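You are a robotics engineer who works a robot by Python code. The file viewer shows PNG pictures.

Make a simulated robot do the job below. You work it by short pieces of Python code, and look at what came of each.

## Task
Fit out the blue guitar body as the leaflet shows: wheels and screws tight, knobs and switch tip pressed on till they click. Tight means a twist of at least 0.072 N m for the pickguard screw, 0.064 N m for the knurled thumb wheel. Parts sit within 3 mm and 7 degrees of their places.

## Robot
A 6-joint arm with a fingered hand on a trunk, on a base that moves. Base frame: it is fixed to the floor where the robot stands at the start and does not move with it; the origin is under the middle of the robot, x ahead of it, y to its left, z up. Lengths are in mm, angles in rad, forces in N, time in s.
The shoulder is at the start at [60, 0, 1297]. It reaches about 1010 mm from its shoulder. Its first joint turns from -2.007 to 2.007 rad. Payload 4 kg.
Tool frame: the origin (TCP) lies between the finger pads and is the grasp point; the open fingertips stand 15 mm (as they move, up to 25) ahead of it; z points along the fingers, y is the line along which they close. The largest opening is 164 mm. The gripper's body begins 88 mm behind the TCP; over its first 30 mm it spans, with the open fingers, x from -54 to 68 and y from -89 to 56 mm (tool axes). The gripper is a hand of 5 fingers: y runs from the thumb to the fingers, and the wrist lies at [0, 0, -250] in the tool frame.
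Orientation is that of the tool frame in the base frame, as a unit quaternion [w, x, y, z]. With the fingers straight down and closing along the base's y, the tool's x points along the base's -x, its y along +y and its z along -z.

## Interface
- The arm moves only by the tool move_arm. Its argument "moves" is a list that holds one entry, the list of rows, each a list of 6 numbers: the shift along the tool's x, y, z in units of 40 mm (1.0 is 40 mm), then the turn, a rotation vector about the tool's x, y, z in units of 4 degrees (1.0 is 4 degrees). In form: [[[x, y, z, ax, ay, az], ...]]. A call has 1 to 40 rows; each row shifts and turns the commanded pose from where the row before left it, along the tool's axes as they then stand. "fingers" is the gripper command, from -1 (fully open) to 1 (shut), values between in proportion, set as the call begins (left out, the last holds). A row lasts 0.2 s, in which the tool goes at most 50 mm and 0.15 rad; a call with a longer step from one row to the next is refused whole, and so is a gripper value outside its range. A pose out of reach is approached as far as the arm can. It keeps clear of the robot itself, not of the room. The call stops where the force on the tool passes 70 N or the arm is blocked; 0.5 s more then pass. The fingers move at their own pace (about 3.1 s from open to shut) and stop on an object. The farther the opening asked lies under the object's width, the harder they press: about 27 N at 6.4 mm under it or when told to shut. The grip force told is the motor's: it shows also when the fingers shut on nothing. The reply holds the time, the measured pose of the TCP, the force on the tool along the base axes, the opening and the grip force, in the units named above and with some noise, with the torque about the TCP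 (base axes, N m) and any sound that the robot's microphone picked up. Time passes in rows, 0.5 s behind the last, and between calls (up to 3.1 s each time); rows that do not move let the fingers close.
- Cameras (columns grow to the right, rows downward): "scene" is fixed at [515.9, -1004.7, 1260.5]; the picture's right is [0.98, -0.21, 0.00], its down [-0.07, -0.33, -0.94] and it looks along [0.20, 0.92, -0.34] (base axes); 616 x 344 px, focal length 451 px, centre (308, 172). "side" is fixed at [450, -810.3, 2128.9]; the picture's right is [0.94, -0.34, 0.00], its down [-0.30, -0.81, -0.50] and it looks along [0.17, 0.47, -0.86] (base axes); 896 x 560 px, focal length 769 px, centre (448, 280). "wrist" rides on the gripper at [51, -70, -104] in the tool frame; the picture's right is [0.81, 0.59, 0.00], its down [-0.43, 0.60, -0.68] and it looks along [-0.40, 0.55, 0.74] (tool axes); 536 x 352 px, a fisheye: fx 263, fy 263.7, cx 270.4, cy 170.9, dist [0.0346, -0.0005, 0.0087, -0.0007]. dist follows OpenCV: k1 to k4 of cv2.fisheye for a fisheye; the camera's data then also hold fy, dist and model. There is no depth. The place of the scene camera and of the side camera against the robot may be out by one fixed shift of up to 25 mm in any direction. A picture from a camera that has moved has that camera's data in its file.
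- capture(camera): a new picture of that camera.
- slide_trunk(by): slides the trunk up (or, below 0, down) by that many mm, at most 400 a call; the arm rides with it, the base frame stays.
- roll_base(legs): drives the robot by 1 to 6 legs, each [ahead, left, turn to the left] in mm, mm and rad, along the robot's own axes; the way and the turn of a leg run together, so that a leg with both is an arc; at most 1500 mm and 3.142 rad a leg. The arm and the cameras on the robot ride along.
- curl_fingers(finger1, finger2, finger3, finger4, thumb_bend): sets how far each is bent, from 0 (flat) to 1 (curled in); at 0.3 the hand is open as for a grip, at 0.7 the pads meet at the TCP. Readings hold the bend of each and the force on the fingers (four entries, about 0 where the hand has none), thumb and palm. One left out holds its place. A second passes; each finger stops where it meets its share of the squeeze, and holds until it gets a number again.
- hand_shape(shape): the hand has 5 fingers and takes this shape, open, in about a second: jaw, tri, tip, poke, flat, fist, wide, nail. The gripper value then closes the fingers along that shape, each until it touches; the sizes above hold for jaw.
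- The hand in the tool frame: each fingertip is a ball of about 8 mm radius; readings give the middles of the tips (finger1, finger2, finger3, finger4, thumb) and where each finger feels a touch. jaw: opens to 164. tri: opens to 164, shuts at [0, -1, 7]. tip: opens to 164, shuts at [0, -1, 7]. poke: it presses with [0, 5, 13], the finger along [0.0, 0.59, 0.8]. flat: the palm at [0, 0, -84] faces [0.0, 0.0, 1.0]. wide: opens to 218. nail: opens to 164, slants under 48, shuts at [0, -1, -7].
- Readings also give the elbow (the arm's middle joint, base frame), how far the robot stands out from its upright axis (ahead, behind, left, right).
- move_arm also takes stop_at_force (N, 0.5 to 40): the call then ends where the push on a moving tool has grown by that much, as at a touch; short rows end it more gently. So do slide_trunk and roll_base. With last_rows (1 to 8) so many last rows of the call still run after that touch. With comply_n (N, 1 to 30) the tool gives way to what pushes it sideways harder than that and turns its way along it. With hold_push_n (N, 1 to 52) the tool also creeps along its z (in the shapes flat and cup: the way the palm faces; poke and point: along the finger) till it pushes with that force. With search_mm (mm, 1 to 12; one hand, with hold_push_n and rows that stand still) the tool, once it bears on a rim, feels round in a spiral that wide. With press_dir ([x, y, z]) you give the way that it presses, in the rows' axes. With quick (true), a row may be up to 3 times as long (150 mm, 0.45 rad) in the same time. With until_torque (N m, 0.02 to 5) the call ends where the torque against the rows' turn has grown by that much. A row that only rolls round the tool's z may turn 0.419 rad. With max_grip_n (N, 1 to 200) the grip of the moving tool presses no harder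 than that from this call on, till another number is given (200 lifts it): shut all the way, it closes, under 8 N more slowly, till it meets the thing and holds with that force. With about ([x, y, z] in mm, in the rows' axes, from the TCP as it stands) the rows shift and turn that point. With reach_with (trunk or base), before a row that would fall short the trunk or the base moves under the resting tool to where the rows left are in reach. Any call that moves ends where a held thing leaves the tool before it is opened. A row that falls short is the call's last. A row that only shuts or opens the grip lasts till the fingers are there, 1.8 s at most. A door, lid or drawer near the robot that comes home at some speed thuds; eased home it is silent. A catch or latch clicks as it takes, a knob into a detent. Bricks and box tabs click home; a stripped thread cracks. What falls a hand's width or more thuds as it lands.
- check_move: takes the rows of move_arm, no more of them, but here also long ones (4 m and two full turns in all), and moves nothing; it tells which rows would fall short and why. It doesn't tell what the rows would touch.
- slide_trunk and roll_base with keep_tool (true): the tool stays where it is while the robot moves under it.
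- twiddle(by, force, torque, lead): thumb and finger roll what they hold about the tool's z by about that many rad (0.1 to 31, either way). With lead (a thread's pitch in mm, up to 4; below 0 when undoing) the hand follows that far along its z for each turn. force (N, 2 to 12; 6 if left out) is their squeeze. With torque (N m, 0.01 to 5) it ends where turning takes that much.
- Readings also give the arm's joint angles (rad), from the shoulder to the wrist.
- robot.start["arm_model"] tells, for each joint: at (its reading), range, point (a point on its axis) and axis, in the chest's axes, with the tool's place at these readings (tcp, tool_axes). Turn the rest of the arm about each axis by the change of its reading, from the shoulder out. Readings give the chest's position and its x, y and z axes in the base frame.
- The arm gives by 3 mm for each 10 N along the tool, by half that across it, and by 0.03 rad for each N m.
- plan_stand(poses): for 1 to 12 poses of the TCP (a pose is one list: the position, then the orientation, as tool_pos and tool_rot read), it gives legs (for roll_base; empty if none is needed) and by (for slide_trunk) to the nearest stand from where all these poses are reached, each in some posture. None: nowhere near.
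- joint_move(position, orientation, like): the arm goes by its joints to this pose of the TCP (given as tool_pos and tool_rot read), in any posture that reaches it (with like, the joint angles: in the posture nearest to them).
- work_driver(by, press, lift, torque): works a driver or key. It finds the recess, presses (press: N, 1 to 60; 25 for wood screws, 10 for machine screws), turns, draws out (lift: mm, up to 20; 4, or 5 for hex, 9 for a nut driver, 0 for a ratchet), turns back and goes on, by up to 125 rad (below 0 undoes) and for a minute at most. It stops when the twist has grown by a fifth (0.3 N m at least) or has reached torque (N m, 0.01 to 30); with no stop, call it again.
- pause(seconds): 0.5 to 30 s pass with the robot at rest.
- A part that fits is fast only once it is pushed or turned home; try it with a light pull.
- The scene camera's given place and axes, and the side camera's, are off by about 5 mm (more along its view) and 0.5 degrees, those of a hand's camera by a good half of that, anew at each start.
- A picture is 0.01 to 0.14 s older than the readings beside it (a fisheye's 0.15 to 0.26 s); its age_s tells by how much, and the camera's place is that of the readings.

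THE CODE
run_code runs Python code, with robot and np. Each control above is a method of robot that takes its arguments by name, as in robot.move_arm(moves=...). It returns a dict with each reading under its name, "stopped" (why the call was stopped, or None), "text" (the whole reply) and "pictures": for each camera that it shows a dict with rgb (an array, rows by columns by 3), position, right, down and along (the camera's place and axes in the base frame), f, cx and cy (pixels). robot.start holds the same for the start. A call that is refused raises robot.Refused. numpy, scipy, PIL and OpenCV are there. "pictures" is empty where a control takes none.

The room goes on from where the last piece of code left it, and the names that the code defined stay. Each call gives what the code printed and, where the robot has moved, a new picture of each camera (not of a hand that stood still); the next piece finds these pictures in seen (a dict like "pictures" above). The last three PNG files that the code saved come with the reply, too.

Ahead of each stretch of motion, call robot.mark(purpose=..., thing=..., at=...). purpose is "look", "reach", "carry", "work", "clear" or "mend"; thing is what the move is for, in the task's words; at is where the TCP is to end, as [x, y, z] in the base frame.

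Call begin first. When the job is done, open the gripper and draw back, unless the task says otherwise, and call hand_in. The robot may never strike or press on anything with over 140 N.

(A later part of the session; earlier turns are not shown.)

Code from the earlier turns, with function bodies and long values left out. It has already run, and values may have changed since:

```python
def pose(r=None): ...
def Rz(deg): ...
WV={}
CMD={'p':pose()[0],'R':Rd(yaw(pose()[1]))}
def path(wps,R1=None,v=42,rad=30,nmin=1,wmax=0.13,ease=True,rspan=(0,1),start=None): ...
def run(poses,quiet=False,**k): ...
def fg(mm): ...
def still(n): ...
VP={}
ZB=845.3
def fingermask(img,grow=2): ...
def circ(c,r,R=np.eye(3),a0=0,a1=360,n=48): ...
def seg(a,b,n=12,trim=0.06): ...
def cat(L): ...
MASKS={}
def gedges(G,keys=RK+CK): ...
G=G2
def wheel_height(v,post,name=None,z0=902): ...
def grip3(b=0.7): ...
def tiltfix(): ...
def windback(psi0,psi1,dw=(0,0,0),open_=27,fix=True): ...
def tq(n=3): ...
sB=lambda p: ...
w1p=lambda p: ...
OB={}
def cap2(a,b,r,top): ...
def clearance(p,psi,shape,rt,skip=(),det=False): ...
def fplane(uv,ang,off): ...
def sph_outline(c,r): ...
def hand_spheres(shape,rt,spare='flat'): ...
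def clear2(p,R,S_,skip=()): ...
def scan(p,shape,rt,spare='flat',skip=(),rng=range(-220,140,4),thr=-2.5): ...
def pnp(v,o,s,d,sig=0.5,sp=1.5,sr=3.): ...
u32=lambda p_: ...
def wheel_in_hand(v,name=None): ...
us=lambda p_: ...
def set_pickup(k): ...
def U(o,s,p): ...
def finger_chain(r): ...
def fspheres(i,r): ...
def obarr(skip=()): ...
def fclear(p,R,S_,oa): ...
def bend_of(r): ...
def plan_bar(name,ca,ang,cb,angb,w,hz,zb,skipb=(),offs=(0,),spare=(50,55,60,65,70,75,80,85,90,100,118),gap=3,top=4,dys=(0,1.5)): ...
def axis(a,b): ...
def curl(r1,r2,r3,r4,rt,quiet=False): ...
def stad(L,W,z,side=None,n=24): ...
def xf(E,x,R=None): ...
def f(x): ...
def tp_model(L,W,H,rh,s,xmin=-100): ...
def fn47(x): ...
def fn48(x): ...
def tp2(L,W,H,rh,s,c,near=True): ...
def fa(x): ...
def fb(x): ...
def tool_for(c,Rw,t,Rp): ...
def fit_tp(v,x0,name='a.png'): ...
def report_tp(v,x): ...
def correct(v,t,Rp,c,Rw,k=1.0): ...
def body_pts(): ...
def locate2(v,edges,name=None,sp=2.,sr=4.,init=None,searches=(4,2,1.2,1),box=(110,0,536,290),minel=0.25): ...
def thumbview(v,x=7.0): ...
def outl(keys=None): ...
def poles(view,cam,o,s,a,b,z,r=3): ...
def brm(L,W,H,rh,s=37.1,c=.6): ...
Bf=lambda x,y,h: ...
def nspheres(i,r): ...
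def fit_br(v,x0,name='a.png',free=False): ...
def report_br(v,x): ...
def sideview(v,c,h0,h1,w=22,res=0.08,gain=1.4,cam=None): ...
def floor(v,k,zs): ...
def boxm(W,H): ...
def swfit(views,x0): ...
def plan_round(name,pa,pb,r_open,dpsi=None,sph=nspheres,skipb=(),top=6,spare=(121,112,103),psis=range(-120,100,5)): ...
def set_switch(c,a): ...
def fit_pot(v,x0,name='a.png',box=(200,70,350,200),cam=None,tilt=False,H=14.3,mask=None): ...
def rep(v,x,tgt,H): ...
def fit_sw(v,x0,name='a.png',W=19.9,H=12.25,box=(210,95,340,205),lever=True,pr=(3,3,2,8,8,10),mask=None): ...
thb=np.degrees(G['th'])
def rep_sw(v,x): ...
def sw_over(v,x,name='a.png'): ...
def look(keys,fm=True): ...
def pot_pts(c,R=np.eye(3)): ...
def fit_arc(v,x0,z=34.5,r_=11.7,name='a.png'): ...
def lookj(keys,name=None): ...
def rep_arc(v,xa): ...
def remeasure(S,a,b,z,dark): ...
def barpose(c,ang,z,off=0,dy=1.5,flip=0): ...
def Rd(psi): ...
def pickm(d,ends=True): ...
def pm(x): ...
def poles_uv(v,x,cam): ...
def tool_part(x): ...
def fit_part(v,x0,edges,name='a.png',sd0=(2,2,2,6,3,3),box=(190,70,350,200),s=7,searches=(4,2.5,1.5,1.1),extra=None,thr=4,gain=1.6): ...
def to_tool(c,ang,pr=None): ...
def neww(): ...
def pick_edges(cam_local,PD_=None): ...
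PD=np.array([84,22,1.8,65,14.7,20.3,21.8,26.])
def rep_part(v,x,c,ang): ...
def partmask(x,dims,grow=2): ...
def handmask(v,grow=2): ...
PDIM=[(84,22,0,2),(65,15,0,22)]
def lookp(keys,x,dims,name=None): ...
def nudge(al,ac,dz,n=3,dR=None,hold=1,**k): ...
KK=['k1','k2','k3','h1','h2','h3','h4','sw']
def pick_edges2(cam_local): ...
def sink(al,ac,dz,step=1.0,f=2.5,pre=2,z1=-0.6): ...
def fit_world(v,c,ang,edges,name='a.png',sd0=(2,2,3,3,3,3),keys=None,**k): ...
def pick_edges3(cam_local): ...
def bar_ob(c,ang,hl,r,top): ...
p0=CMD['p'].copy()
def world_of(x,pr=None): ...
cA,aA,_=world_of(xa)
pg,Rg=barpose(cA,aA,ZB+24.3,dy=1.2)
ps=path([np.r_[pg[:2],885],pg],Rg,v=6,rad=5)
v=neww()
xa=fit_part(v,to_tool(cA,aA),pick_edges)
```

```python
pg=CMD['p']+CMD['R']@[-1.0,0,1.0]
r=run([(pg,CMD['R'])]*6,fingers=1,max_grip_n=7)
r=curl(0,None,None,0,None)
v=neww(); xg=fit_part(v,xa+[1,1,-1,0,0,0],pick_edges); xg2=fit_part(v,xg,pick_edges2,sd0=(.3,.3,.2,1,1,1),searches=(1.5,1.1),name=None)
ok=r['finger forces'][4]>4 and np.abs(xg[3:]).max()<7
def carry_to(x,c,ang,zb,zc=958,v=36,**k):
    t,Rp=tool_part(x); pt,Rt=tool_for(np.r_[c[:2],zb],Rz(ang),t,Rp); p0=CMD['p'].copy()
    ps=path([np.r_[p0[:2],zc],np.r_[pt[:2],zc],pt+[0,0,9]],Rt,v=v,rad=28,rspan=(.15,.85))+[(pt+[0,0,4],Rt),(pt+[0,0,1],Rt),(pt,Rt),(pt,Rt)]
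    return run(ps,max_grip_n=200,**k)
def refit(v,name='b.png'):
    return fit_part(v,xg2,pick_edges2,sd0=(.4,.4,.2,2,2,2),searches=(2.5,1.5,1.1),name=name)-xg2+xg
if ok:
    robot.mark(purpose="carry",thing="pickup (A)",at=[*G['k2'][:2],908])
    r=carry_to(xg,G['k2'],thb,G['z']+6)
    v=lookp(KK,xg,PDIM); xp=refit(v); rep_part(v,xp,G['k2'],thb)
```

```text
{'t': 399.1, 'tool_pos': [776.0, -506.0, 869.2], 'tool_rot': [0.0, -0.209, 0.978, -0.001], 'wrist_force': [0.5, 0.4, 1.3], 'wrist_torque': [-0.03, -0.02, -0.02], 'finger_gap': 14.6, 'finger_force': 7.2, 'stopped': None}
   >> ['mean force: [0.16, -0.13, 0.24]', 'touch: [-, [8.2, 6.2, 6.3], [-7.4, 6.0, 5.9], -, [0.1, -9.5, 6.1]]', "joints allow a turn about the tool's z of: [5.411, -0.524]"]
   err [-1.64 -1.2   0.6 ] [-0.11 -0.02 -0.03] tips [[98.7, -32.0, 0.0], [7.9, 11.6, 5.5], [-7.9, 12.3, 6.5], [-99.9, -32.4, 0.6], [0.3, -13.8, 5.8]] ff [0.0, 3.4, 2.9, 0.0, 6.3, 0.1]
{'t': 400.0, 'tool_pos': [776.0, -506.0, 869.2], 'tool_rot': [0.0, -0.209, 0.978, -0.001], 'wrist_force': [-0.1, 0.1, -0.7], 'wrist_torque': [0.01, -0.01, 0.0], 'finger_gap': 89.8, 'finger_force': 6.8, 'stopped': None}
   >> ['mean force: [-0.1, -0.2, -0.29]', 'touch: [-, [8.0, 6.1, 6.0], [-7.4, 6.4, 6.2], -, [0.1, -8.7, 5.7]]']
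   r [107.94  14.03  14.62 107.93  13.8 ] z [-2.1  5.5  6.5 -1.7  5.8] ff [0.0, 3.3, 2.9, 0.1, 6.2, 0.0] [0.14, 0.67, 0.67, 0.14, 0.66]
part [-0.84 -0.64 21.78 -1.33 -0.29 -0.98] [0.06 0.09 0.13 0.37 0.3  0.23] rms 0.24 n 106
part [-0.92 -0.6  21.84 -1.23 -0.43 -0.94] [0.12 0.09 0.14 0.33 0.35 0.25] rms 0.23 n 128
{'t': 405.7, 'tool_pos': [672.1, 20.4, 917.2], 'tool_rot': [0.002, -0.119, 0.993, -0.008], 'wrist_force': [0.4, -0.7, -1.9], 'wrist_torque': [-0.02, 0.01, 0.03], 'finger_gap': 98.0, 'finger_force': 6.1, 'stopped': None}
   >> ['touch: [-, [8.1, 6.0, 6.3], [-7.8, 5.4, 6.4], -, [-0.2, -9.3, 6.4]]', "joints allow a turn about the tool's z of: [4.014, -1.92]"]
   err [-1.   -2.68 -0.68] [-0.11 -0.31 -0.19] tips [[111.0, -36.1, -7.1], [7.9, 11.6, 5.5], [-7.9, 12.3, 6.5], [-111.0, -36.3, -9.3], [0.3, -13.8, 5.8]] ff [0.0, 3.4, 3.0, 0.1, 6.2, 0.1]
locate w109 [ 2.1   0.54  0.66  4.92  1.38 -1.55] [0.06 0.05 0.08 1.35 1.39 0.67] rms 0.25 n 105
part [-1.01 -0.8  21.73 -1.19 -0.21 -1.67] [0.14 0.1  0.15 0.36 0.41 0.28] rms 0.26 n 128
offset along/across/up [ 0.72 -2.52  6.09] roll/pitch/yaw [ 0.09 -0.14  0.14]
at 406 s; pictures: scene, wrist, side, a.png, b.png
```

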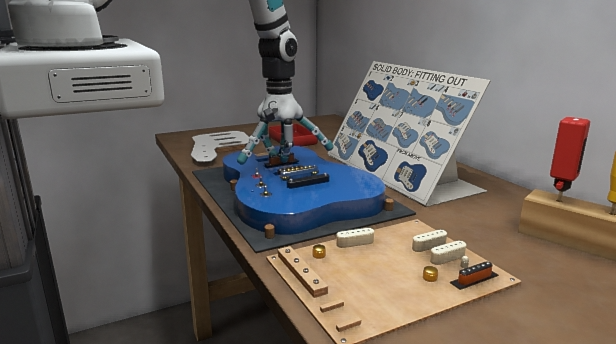

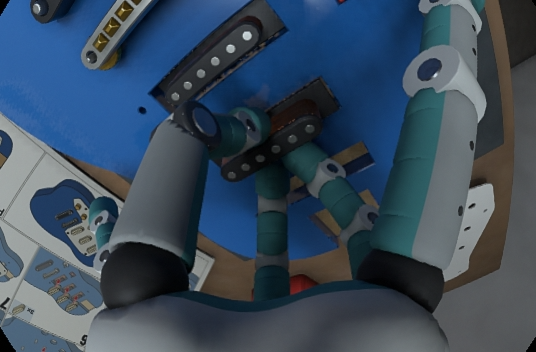

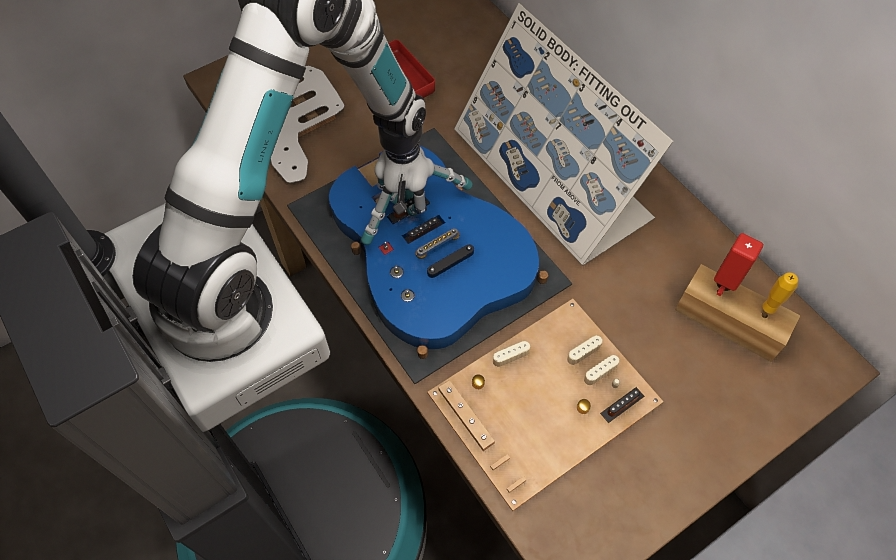

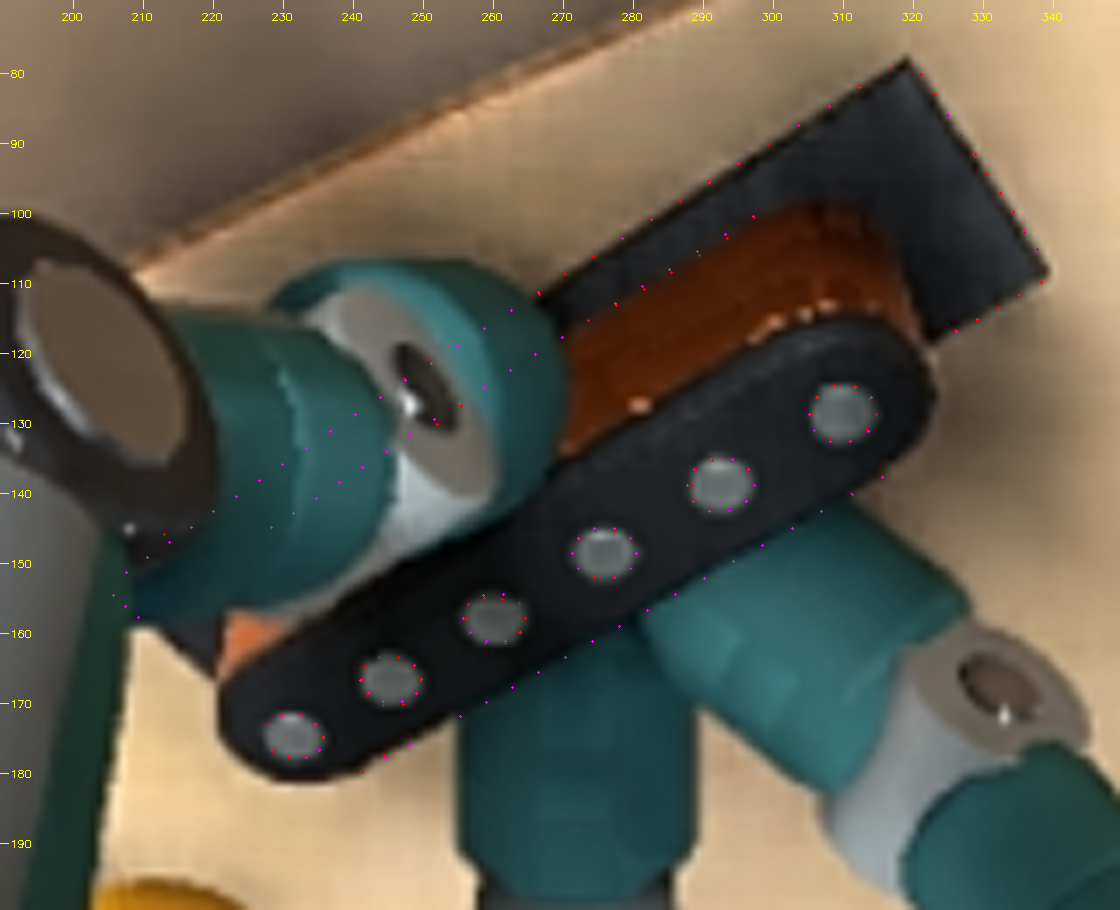

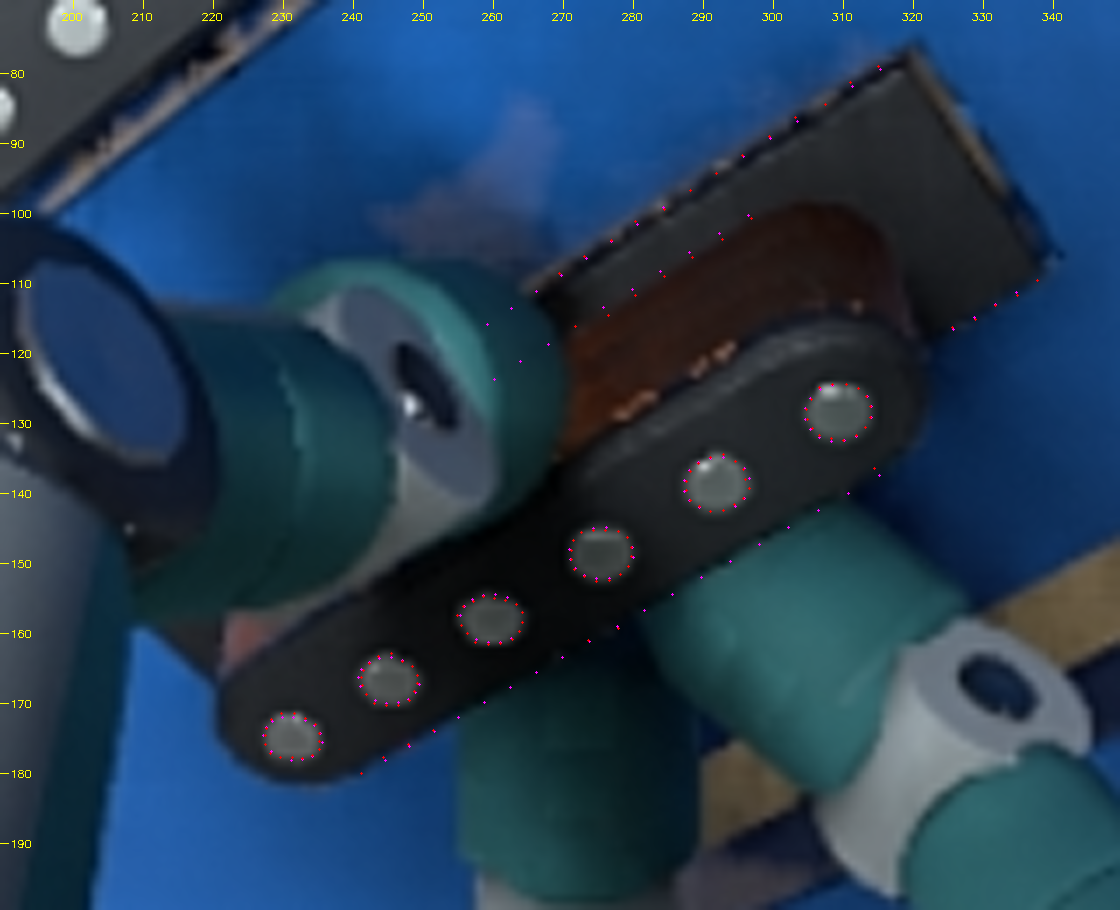

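```python
r=nudge(-1.1,0.7,-4.5,n=4,hold=2,stop_at_force=3)
v=lookp(KK,xp,PDIM); xp=refit(v); o,w=rep_part(v,xp,G['k2'],thb)
```

```text
{'t': 407.1, 'tool_pos': [670.2, 22.8, 913.0], 'tool_rot': [0.002, -0.12, 0.993, -0.008], 'wrist_force': [-0.5, 0.2, -1.5], 'wrist_torque': [0.03, -0.01, 0.0], 'finger_gap': 98.0, 'finger_force': 6.1, 'stopped': None}
   >> ['mean force: [0.28, -0.03, -0.66]', 'touch: [-, [7.6, 5.7, 6.2], [-8.1, 5.8, 5.7], -, [0.1, -8.5, 6.2]]', "joints allow a turn about the tool's z of: [4.014, -1.92]"]
   err [-1.66 -0.69 -0.38] [-0.11 -0.31 -0.07] tips [[111.0, -36.1, -7.1], [7.9, 11.6, 5.5], [-7.9, 12.3, 6.5], [-111.0, -36.3, -9.3], [0.3, -13.8, 5.8]] ff [0.0, 3.4, 3.0, 0.1, 6.3, 0.0]
locate w110 [ 1.91 -1.32 -0.04  4.41  2.62 -0.67] [0.06 0.04 0.08 1.26 1.34 0.66] rms 0.26 n 98
part [-1.07 -0.72 21.78 -1.33  0.13 -1.54] [0.14 0.09 0.16 0.39 0.41 0.28] rms 0.26 n 127
offset along/across/up [-1.13 -1.39  1.14] roll/pitch/yaw [0.16 0.13 0.23]
at 407 s; pictures: scene, wrist, side, b.png
```

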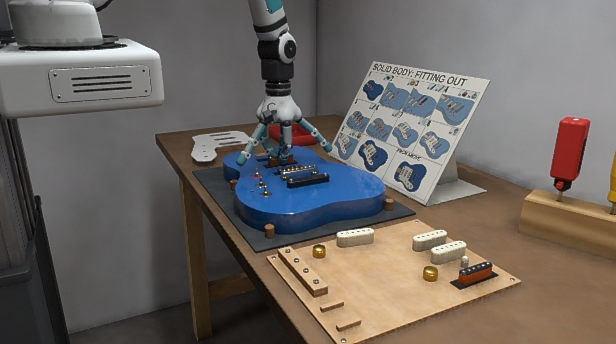

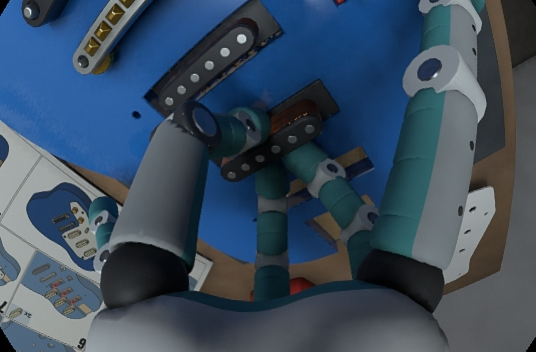

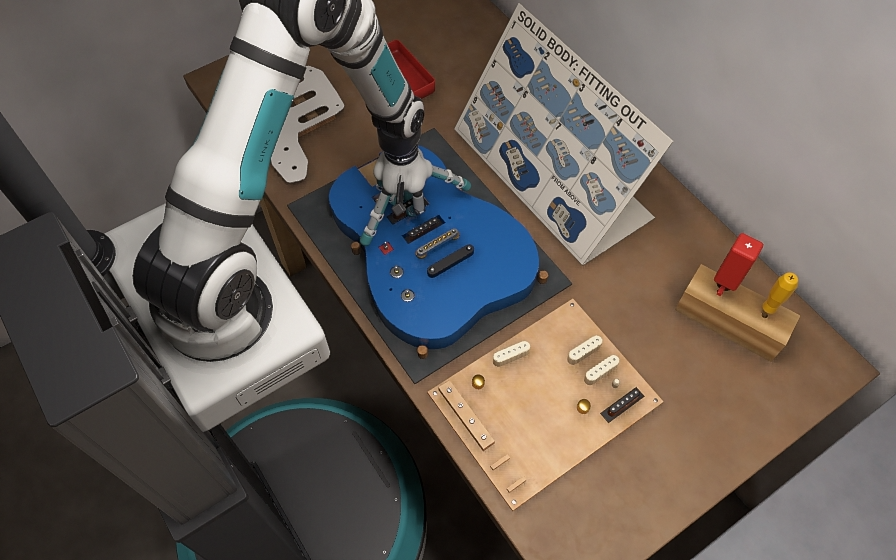

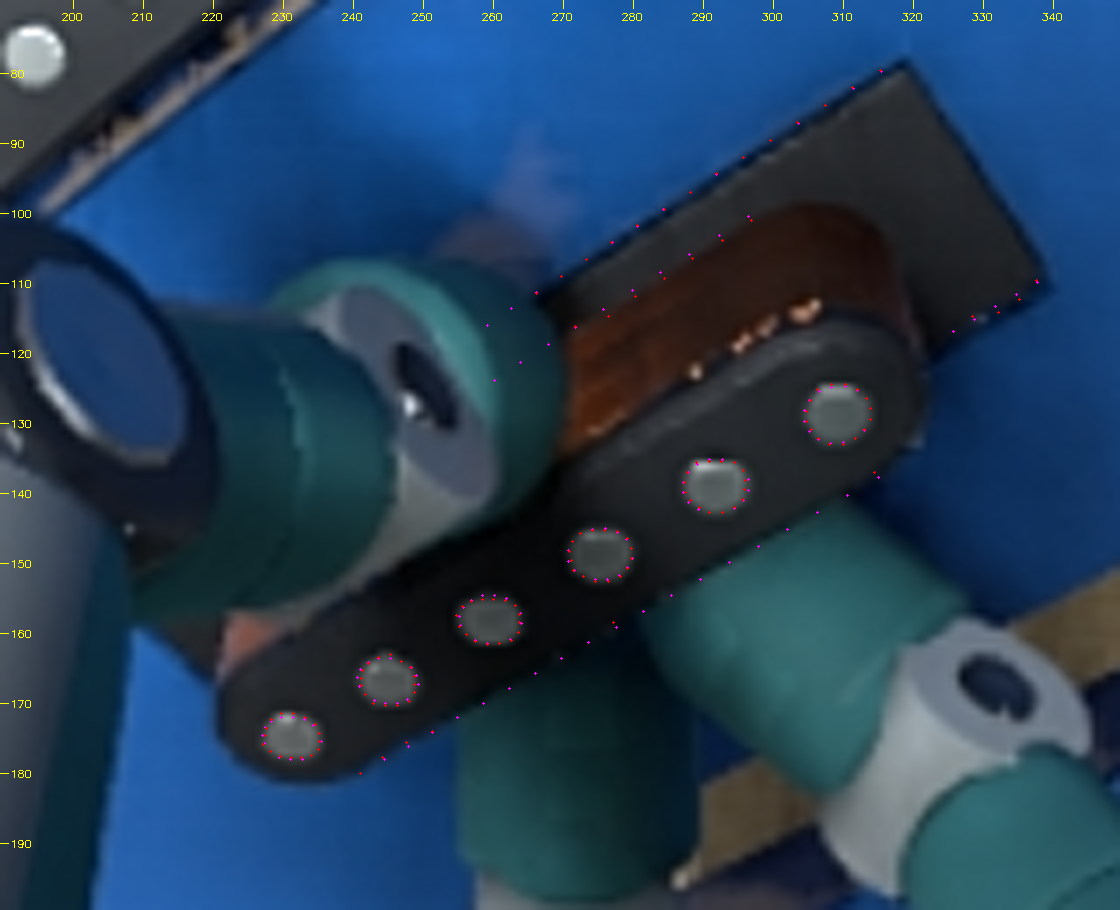

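```python
r=nudge(0.2,1.2,-0.3,n=2,hold=2,stop_at_force=3)
v=lookp(KK,xp,PDIM); xp=refit(v); o,w=rep_part(v,xp,G['k2'],thb)
if abs(o[0])<0.8 and abs(o[1])<0.8:
    r=sink(0,0,-5,pre=1,z1=-1)
    v=lookp(KK,xp,PDIM); xp=refit(v); o,w=rep_part(v,xp,G['k2'],thb)
```

```text
{'t': 408.1, 'tool_pos': [670.7, 23.0, 913.0], 'tool_rot': [0.002, -0.119, 0.993, -0.008], 'wrist_force': [-0.3, -0.4, -0.5], 'wrist_torque': [0.01, 0.0, 0.02], 'finger_gap': 98.0, 'finger_force': 6.8, 'stopped': None}
   >> ['mean force: [-0.07, 0.13, -0.3]', 'touch: [-, [8.1, 6.5, 5.6], [-7.0, 6.2, 5.7], -, [0.0, -9.4, 5.7]]', "joints allow a turn about the tool's z of: [4.014, -1.92]"]
   err [-1.05 -1.7  -0.08] [-0.11 -0.31 -0.19] tips [[111.0, -36.1, -7.1], [7.9, 11.6, 5.5], [-7.9, 12.3, 6.5], [-111.0, -36.3, -9.3], [0.3, -13.8, 5.8]] ff [0.1, 3.5, 3.1, 0.1, 6.3, 0.1]
locate w111 [ 1.69 -1.19 -0.15  4.44  2.13 -0.34] [0.06 0.04 0.08 1.35 1.38 0.65] rms 0.27 n 95
part [-0.96 -0.79 21.78 -0.78  0.37 -1.63] [0.14 0.09 0.15 0.39 0.4  0.27] rms 0.25 n 127
offset along/across/up [-0.88 -1.21  1.03] roll/pitch/yaw [-0.16  0.24  0.18]
at 408 s; pictures: scene, wrist, side, b.png
```

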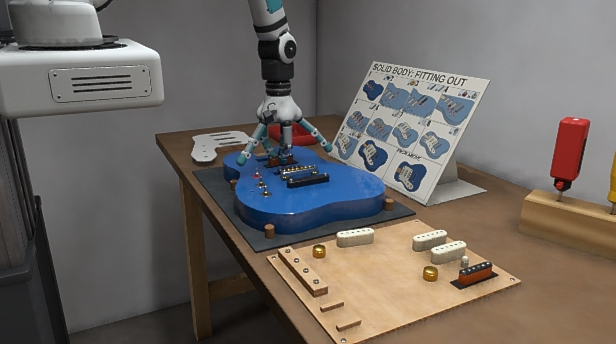

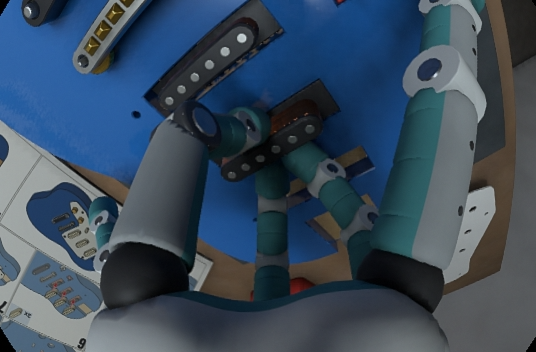

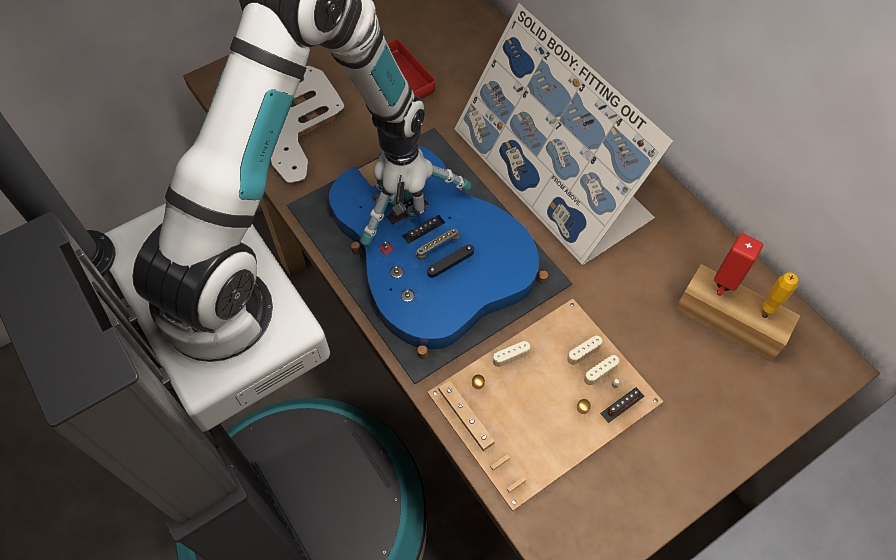

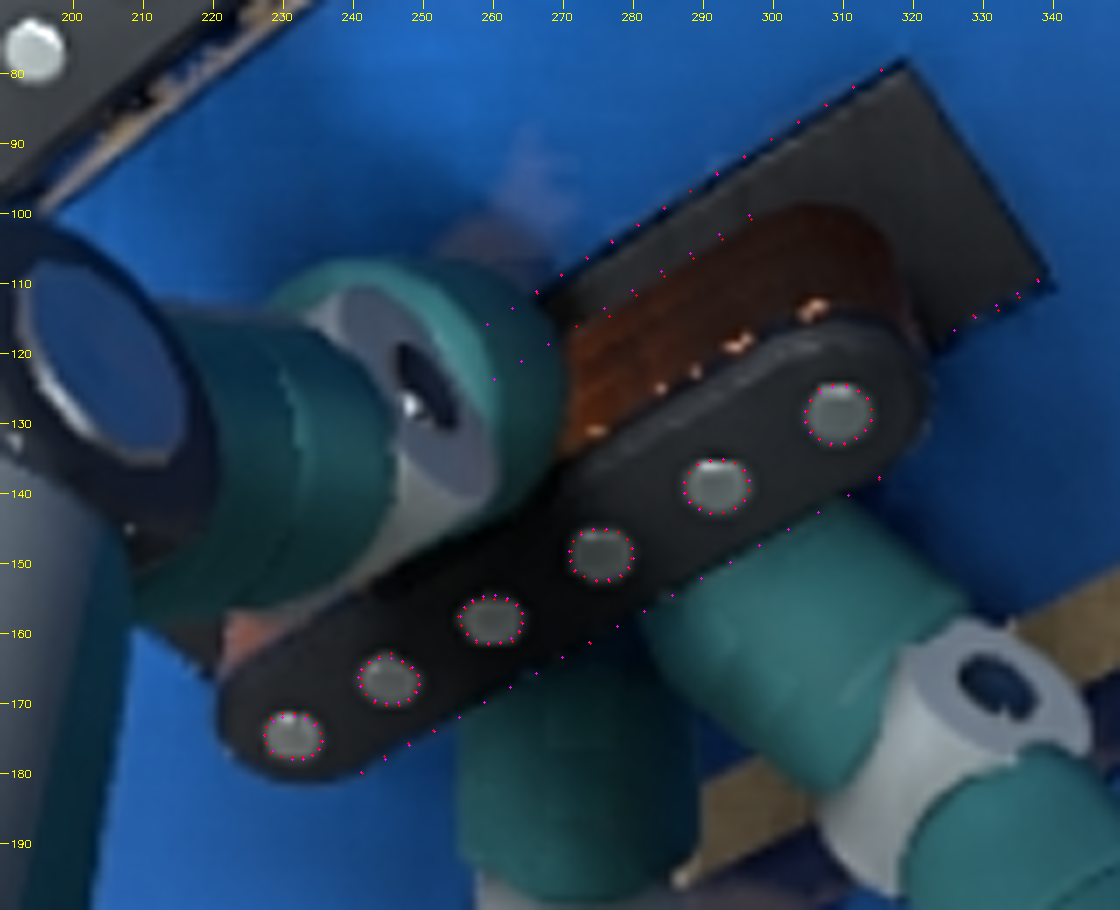

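```python
r=sink(0,0.3,-5,pre=2,z1=-0.8)
v=lookp(KK,xp,PDIM); xp=fit_part(v,xp,pick_edges3,sd0=(.5,.5,.5,2,4,2),searches=(2.5,1.5,1.1)); o,w=rep_part(v,xp,G['k2'],thb)
```

```text
{'t': 409.2, 'tool_pos': [671.0, 23.3, 912.4], 'tool_rot': [0.002, -0.119, 0.993, -0.008], 'wrist_force': [0.6, -0.3, 0.6], 'wrist_torque': [-0.01, 0.01, -0.01], 'finger_gap': 98.0, 'finger_force': 6.5, 'stopped': "stopped in row 3: the force on the tool changed by as much as was asked; the commanded pose now lies on the row's line, as far along as the tool got"}
   >> ['touch: [-, [7.3, 5.4, 6.6], [-6.9, 6.9, 6.4], -, [-0.2, -7.5, 6.0]]', "joints allow a turn about the tool's z of: [4.014, -1.92]", "stopped in row 3: the force on the tool changed by as much as was asked; the commanded pose now lies on the row's line, as far along as the tool got"]
   err [0. 0. 0.] [-0.11 -0.31 -0.19] tips [[111.0, -36.1, -7.1], [7.9, 11.6, 5.5], [-7.9, 12.3, 6.5], [-111.0, -36.3, -9.3], [0.3, -13.8, 5.8]] ff [0.0, 3.7, 3.3, 0.1, 6.6, 0.0]
locate w112 [ 1.44 -1.32  0.46  1.59 -1.56 -0.7 ] [0.06 0.04 0.08 1.33 1.39 0.68] rms 0.28 n 97
part [-1.1  -0.82 21.69 -0.11 -0.41 -1.16] [0.24 0.29 0.28 1.07 0.58 0.4 ] rms 0.22 n 103
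offset along/across/up [-0.51 -1.14  1.08] roll/pitch/yaw [-0.81 -0.45 -0.13]
at 409 s; pictures: scene, wrist, side, a.png
```

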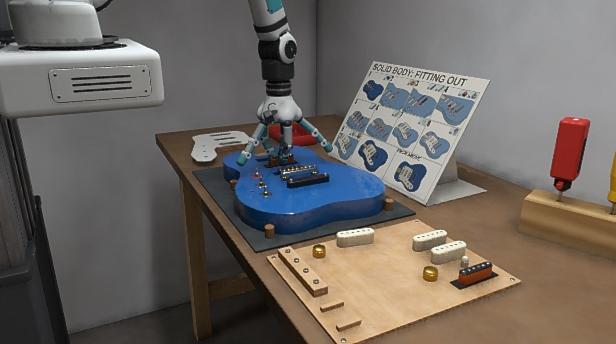

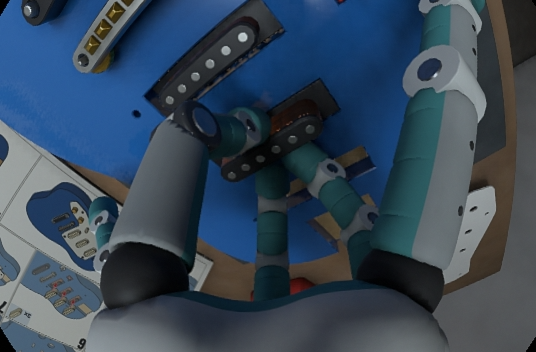

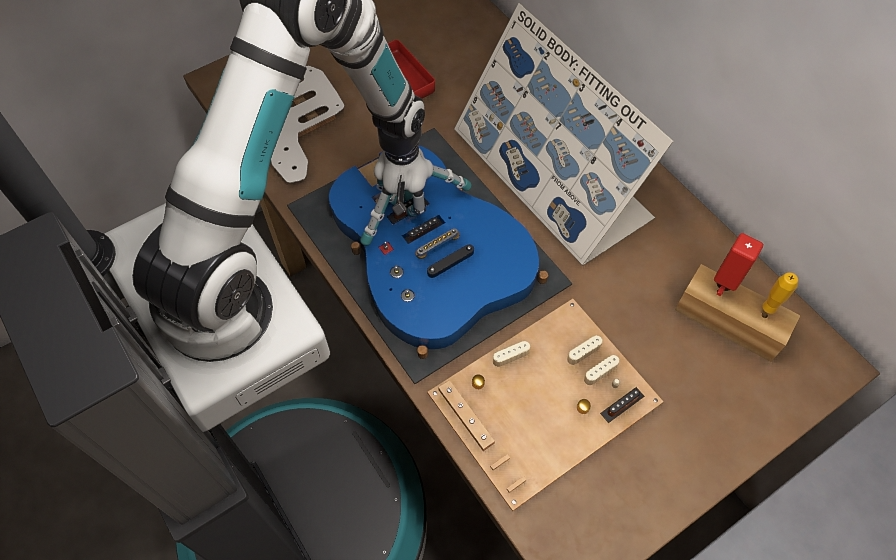

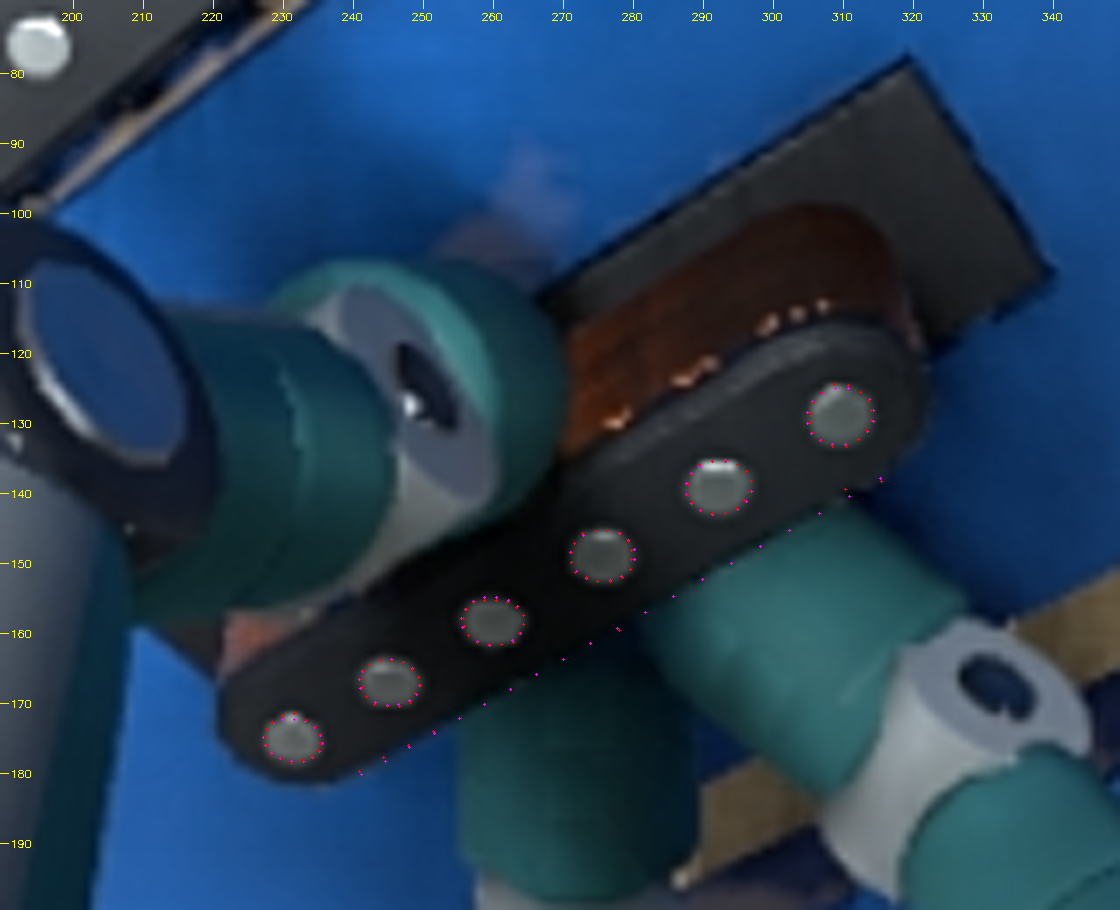

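```python
p0=CMD['p'].copy(); R_=CMD['R']; e=Rz(thb)
ps=[(p0+e@d_,R_) for d_ in ([.1,.4,-.1],[.2,.8,-.3],[.3,1.1,-.6],[.3,1.1,-1.2],[.3,1.1,-2.2],[.3,1.1,-3.2],[.3,1.1,-4.2],[.3,1.1,-4.2])]
r=run(ps,stop_at_force=4)
v=lookp(KK,xp,PDIM); xp=fit_part(v,xp,pick_edges3,sd0=(.5,.5,.5,2,4,2),searches=(2.5,1.5,1.1)); o,w=rep_part(v,xp,G['k2'],thb)
```

```text
{'t': 411.0, 'tool_pos': [671.1, 25.0, 909.1], 'tool_rot': [0.002, -0.12, 0.993, -0.008], 'wrist_force': [2.7, -0.6, 1.0], 'wrist_torque': [-0.01, -0.01, 0.02], 'finger_gap': 98.0, 'finger_force': 7.0, 'stopped': None}
   >> ['touch: [-, [7.0, 6.0, 6.3], [-6.8, 6.2, 6.1], -, [-0.1, -8.6, 6.1]]', "joints allow a turn about the tool's z of: [4.014, -1.92]"]
   err [0.08 0.56 0.9 ] [-0.11 -0.31 -0.07] tips [[111.0, -36.1, -7.1], [7.2, 12.0, 6.1], [-7.9, 12.3, 6.5], [-111.0, -36.3, -9.3], [-0.1, -14.0, 5.7]] ff [0.0, 3.9, 2.8, 0.0, 7.2, 0.1]
locate w113 [ 1.58 -0.58 -0.41  5.36  1.34 -0.54] [0.05 0.04 0.07 1.22 1.28 0.64] rms 0.27 n 99
part [-0.42 -0.59 21.96 -1.94  9.24 -0.85] [0.24 0.3  0.31 1.1  0.5  0.36] rms 0.22 n 101
offset along/across/up [-0.39  1.5  -3.37] roll/pitch/yaw [ 0.52  5.18 -0.21]
at 411 s; pictures: scene, wrist, side, a.png
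```

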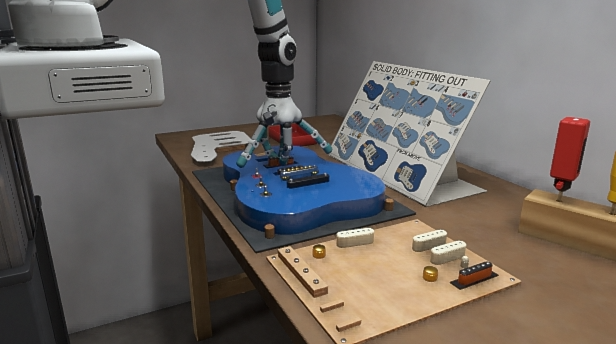

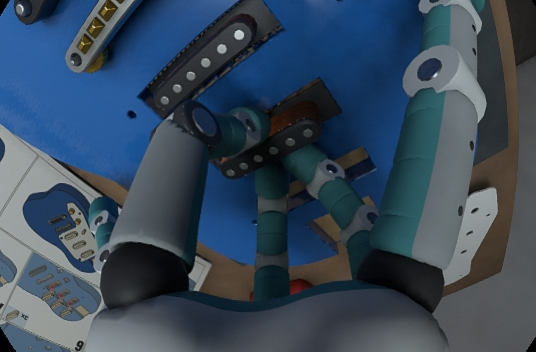

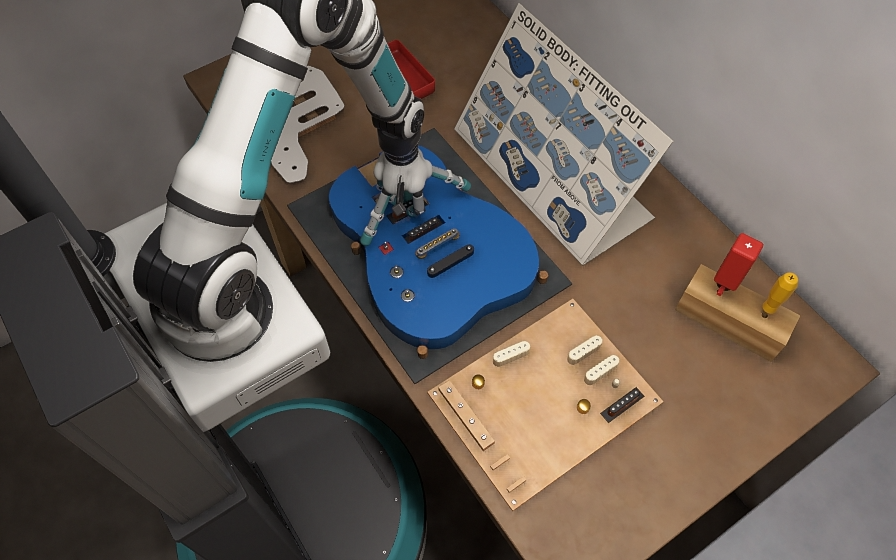

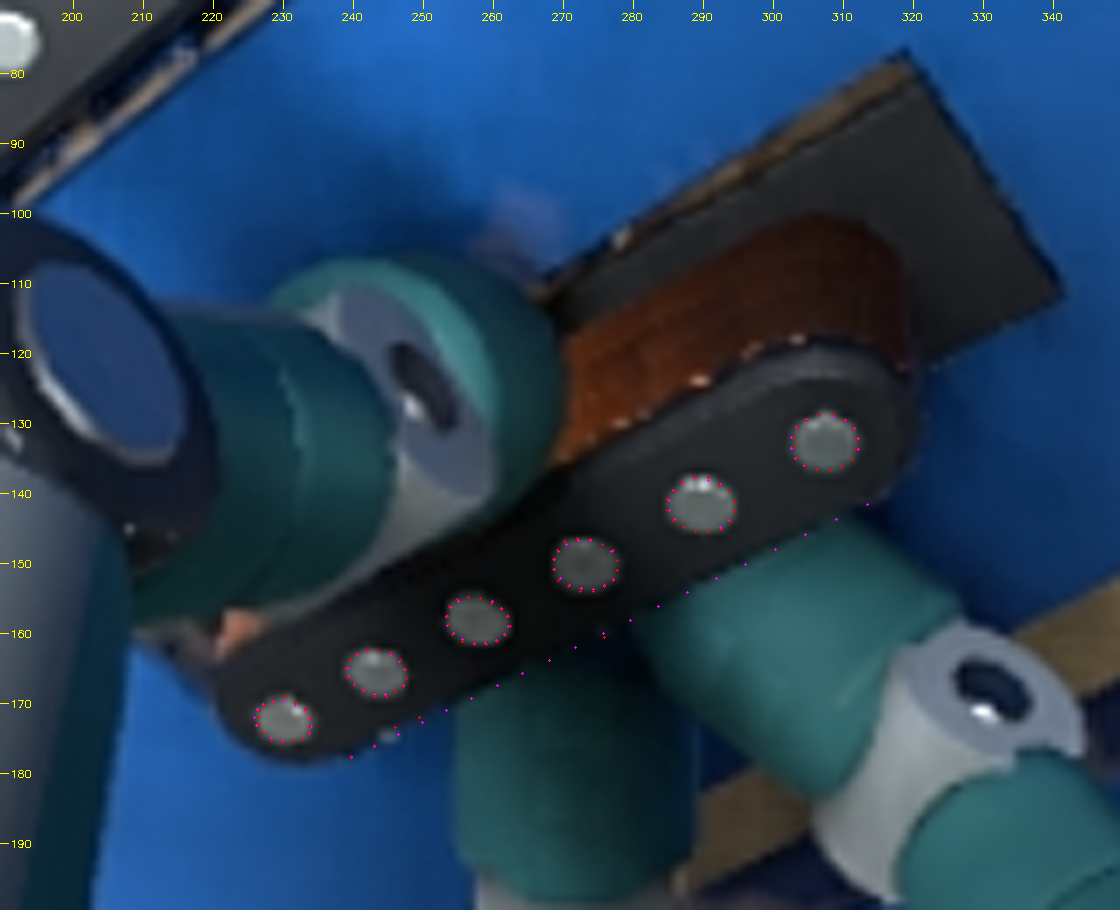

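```python
r=nudge(1.2,-0.5,0,n=3,hold=2,stop_at_force=4)
v=lookp(KK,xp,PDIM); xp=fit_part(v,xp,pick_edges3,sd0=(.5,.5,.5,2,4,2),searches=(2.5,1.5,1.1)); o,w=rep_part(v,xp,G['k2'],thb)
```

```text
{'t': 412.2, 'tool_pos': [671.6, 23.4, 907.5], 'tool_rot': [0.001, -0.119, 0.993, -0.009], 'wrist_force': [0.7, 0.4, 0.2], 'wrist_torque': [0.0, -0.01, -0.03], 'finger_gap': 98.0, 'finger_force': 6.8, 'stopped': None}
   >> ['mean force: [-0.6, 0.03, -0.31]', 'touch: [-, [7.2, 6.2, 6.0], [-6.4, 6.6, 6.1], -, [0.1, -9.6, 6.1]]', "joints allow a turn about the tool's z of: [4.014, -1.92]"]
   err [-0.7  -0.85 -0.7 ] [-0.23 -0.21 -0.19] tips [[111.0, -36.1, -7.1], [7.2, 12.0, 6.1], [-7.9, 12.3, 6.5], [-111.0, -36.3, -9.3], [-0.1, -14.0, 5.7]] ff [0.0, 4.1, 2.9, 0.1, 6.6, 0.1]
locate w114 [ 1.17 -0.45  0.98  6.44  0.9   0.12] [0.06 0.04 0.08 1.23 1.3  0.67] rms 0.30 n 101
part [ 0.22 -0.35 22.09 -2.62 10.49 -0.78] [0.23 0.31 0.31 1.17 0.49 0.35] rms 0.21 n 101
offset along/across/up [-1.34  0.27 -3.72] roll/pitch/yaw [ 0.87  5.98 -0.33]
at 412 s; pictures: scene, wrist, side, a.png
```

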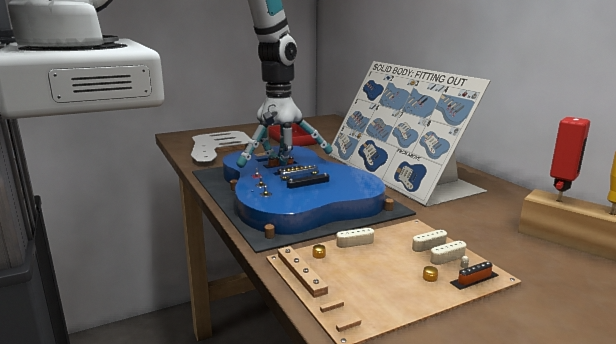

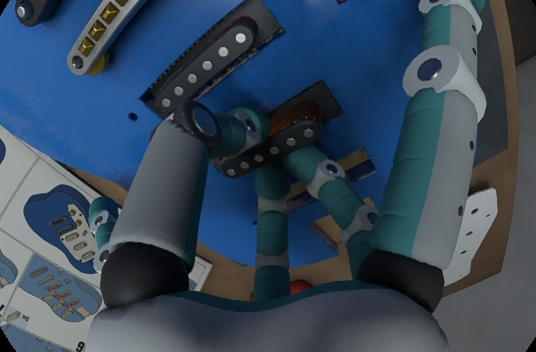

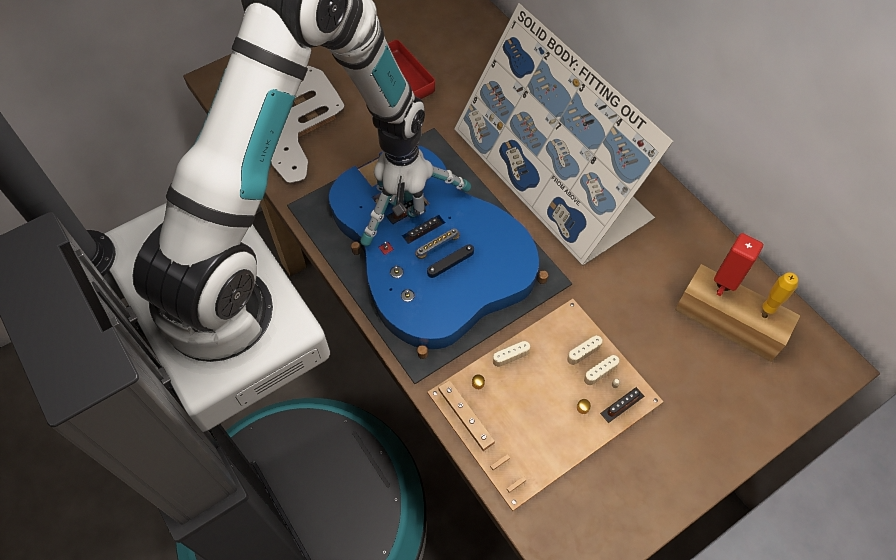

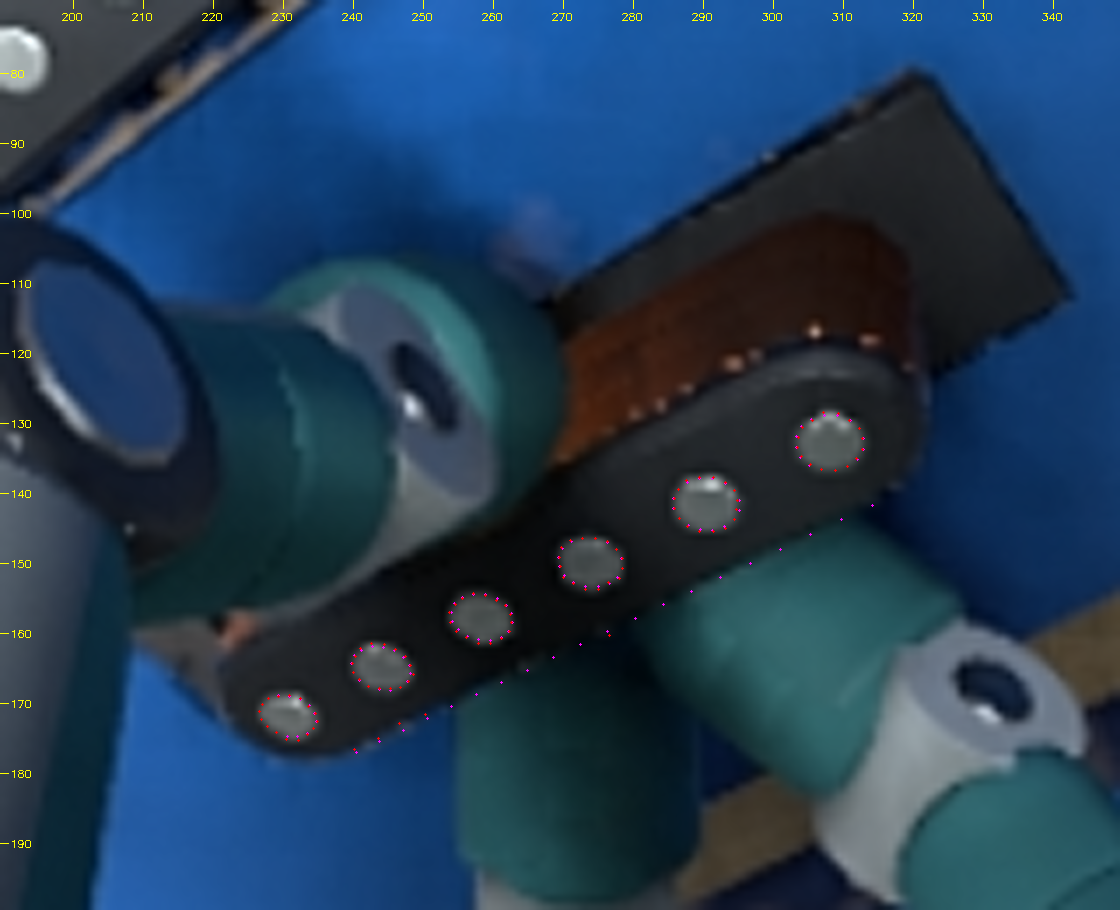

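```python
r=nudge(1.8,0,0.4,n=3,hold=2,stop_at_force=4)
v=lookp(KK,xp,PDIM); xp=fit_part(v,xp,pick_edges3,sd0=(.5,.5,.5,2,4,2),searches=(2.5,1.5,1.1)); o,w=rep_part(v,xp,G['k2'],thb)
```

```text
{'t': 413.4, 'tool_pos': [673.7, 24.6, 908.2], 'tool_rot': [0.002, -0.119, 0.993, -0.009], 'wrist_force': [0.6, 0.4, -0.6], 'wrist_torque': [0.04, 0.0, 0.01], 'finger_gap': 98.0, 'finger_force': 5.8, 'stopped': None}
   >> ['mean force: [0.07, -0.12, -0.65]', 'touch: [-, [6.9, 6.6, 6.1], [-6.4, 5.4, 6.2], -, [0.3, -9.8, 5.5]]', "joints allow a turn about the tool's z of: [4.014, -1.92]"]
   err [-0.35 -0.1  -0.4 ] [-0.22 -0.33 -0.19] tips [[111.0, -36.1, -7.1], [8.1, 12.1, 5.9], [-7.9, 12.3, 6.5], [-111.0, -36.3, -9.3], [-0.1, -14.0, 5.7]] ff [0.1, 4.0, 3.0, 0.0, 6.3, 0.1]
locate w115 [ 0.92 -0.92  0.56  5.67  2.32 -0.41] [0.04 0.04 0.07 1.25 1.36 0.67] rms 0.28 n 107
part [-0.51 -0.72 21.92 -1.6   5.09 -0.9 ] [0.23 0.29 0.3  1.01 0.52 0.36] rms 0.20 n 103
offset along/across/up [ 1.37  0.14 -3.26] roll/pitch/yaw [ 0.23  2.86 -0.28]
at 413 s; pictures: scene, wrist, side, a.png
```

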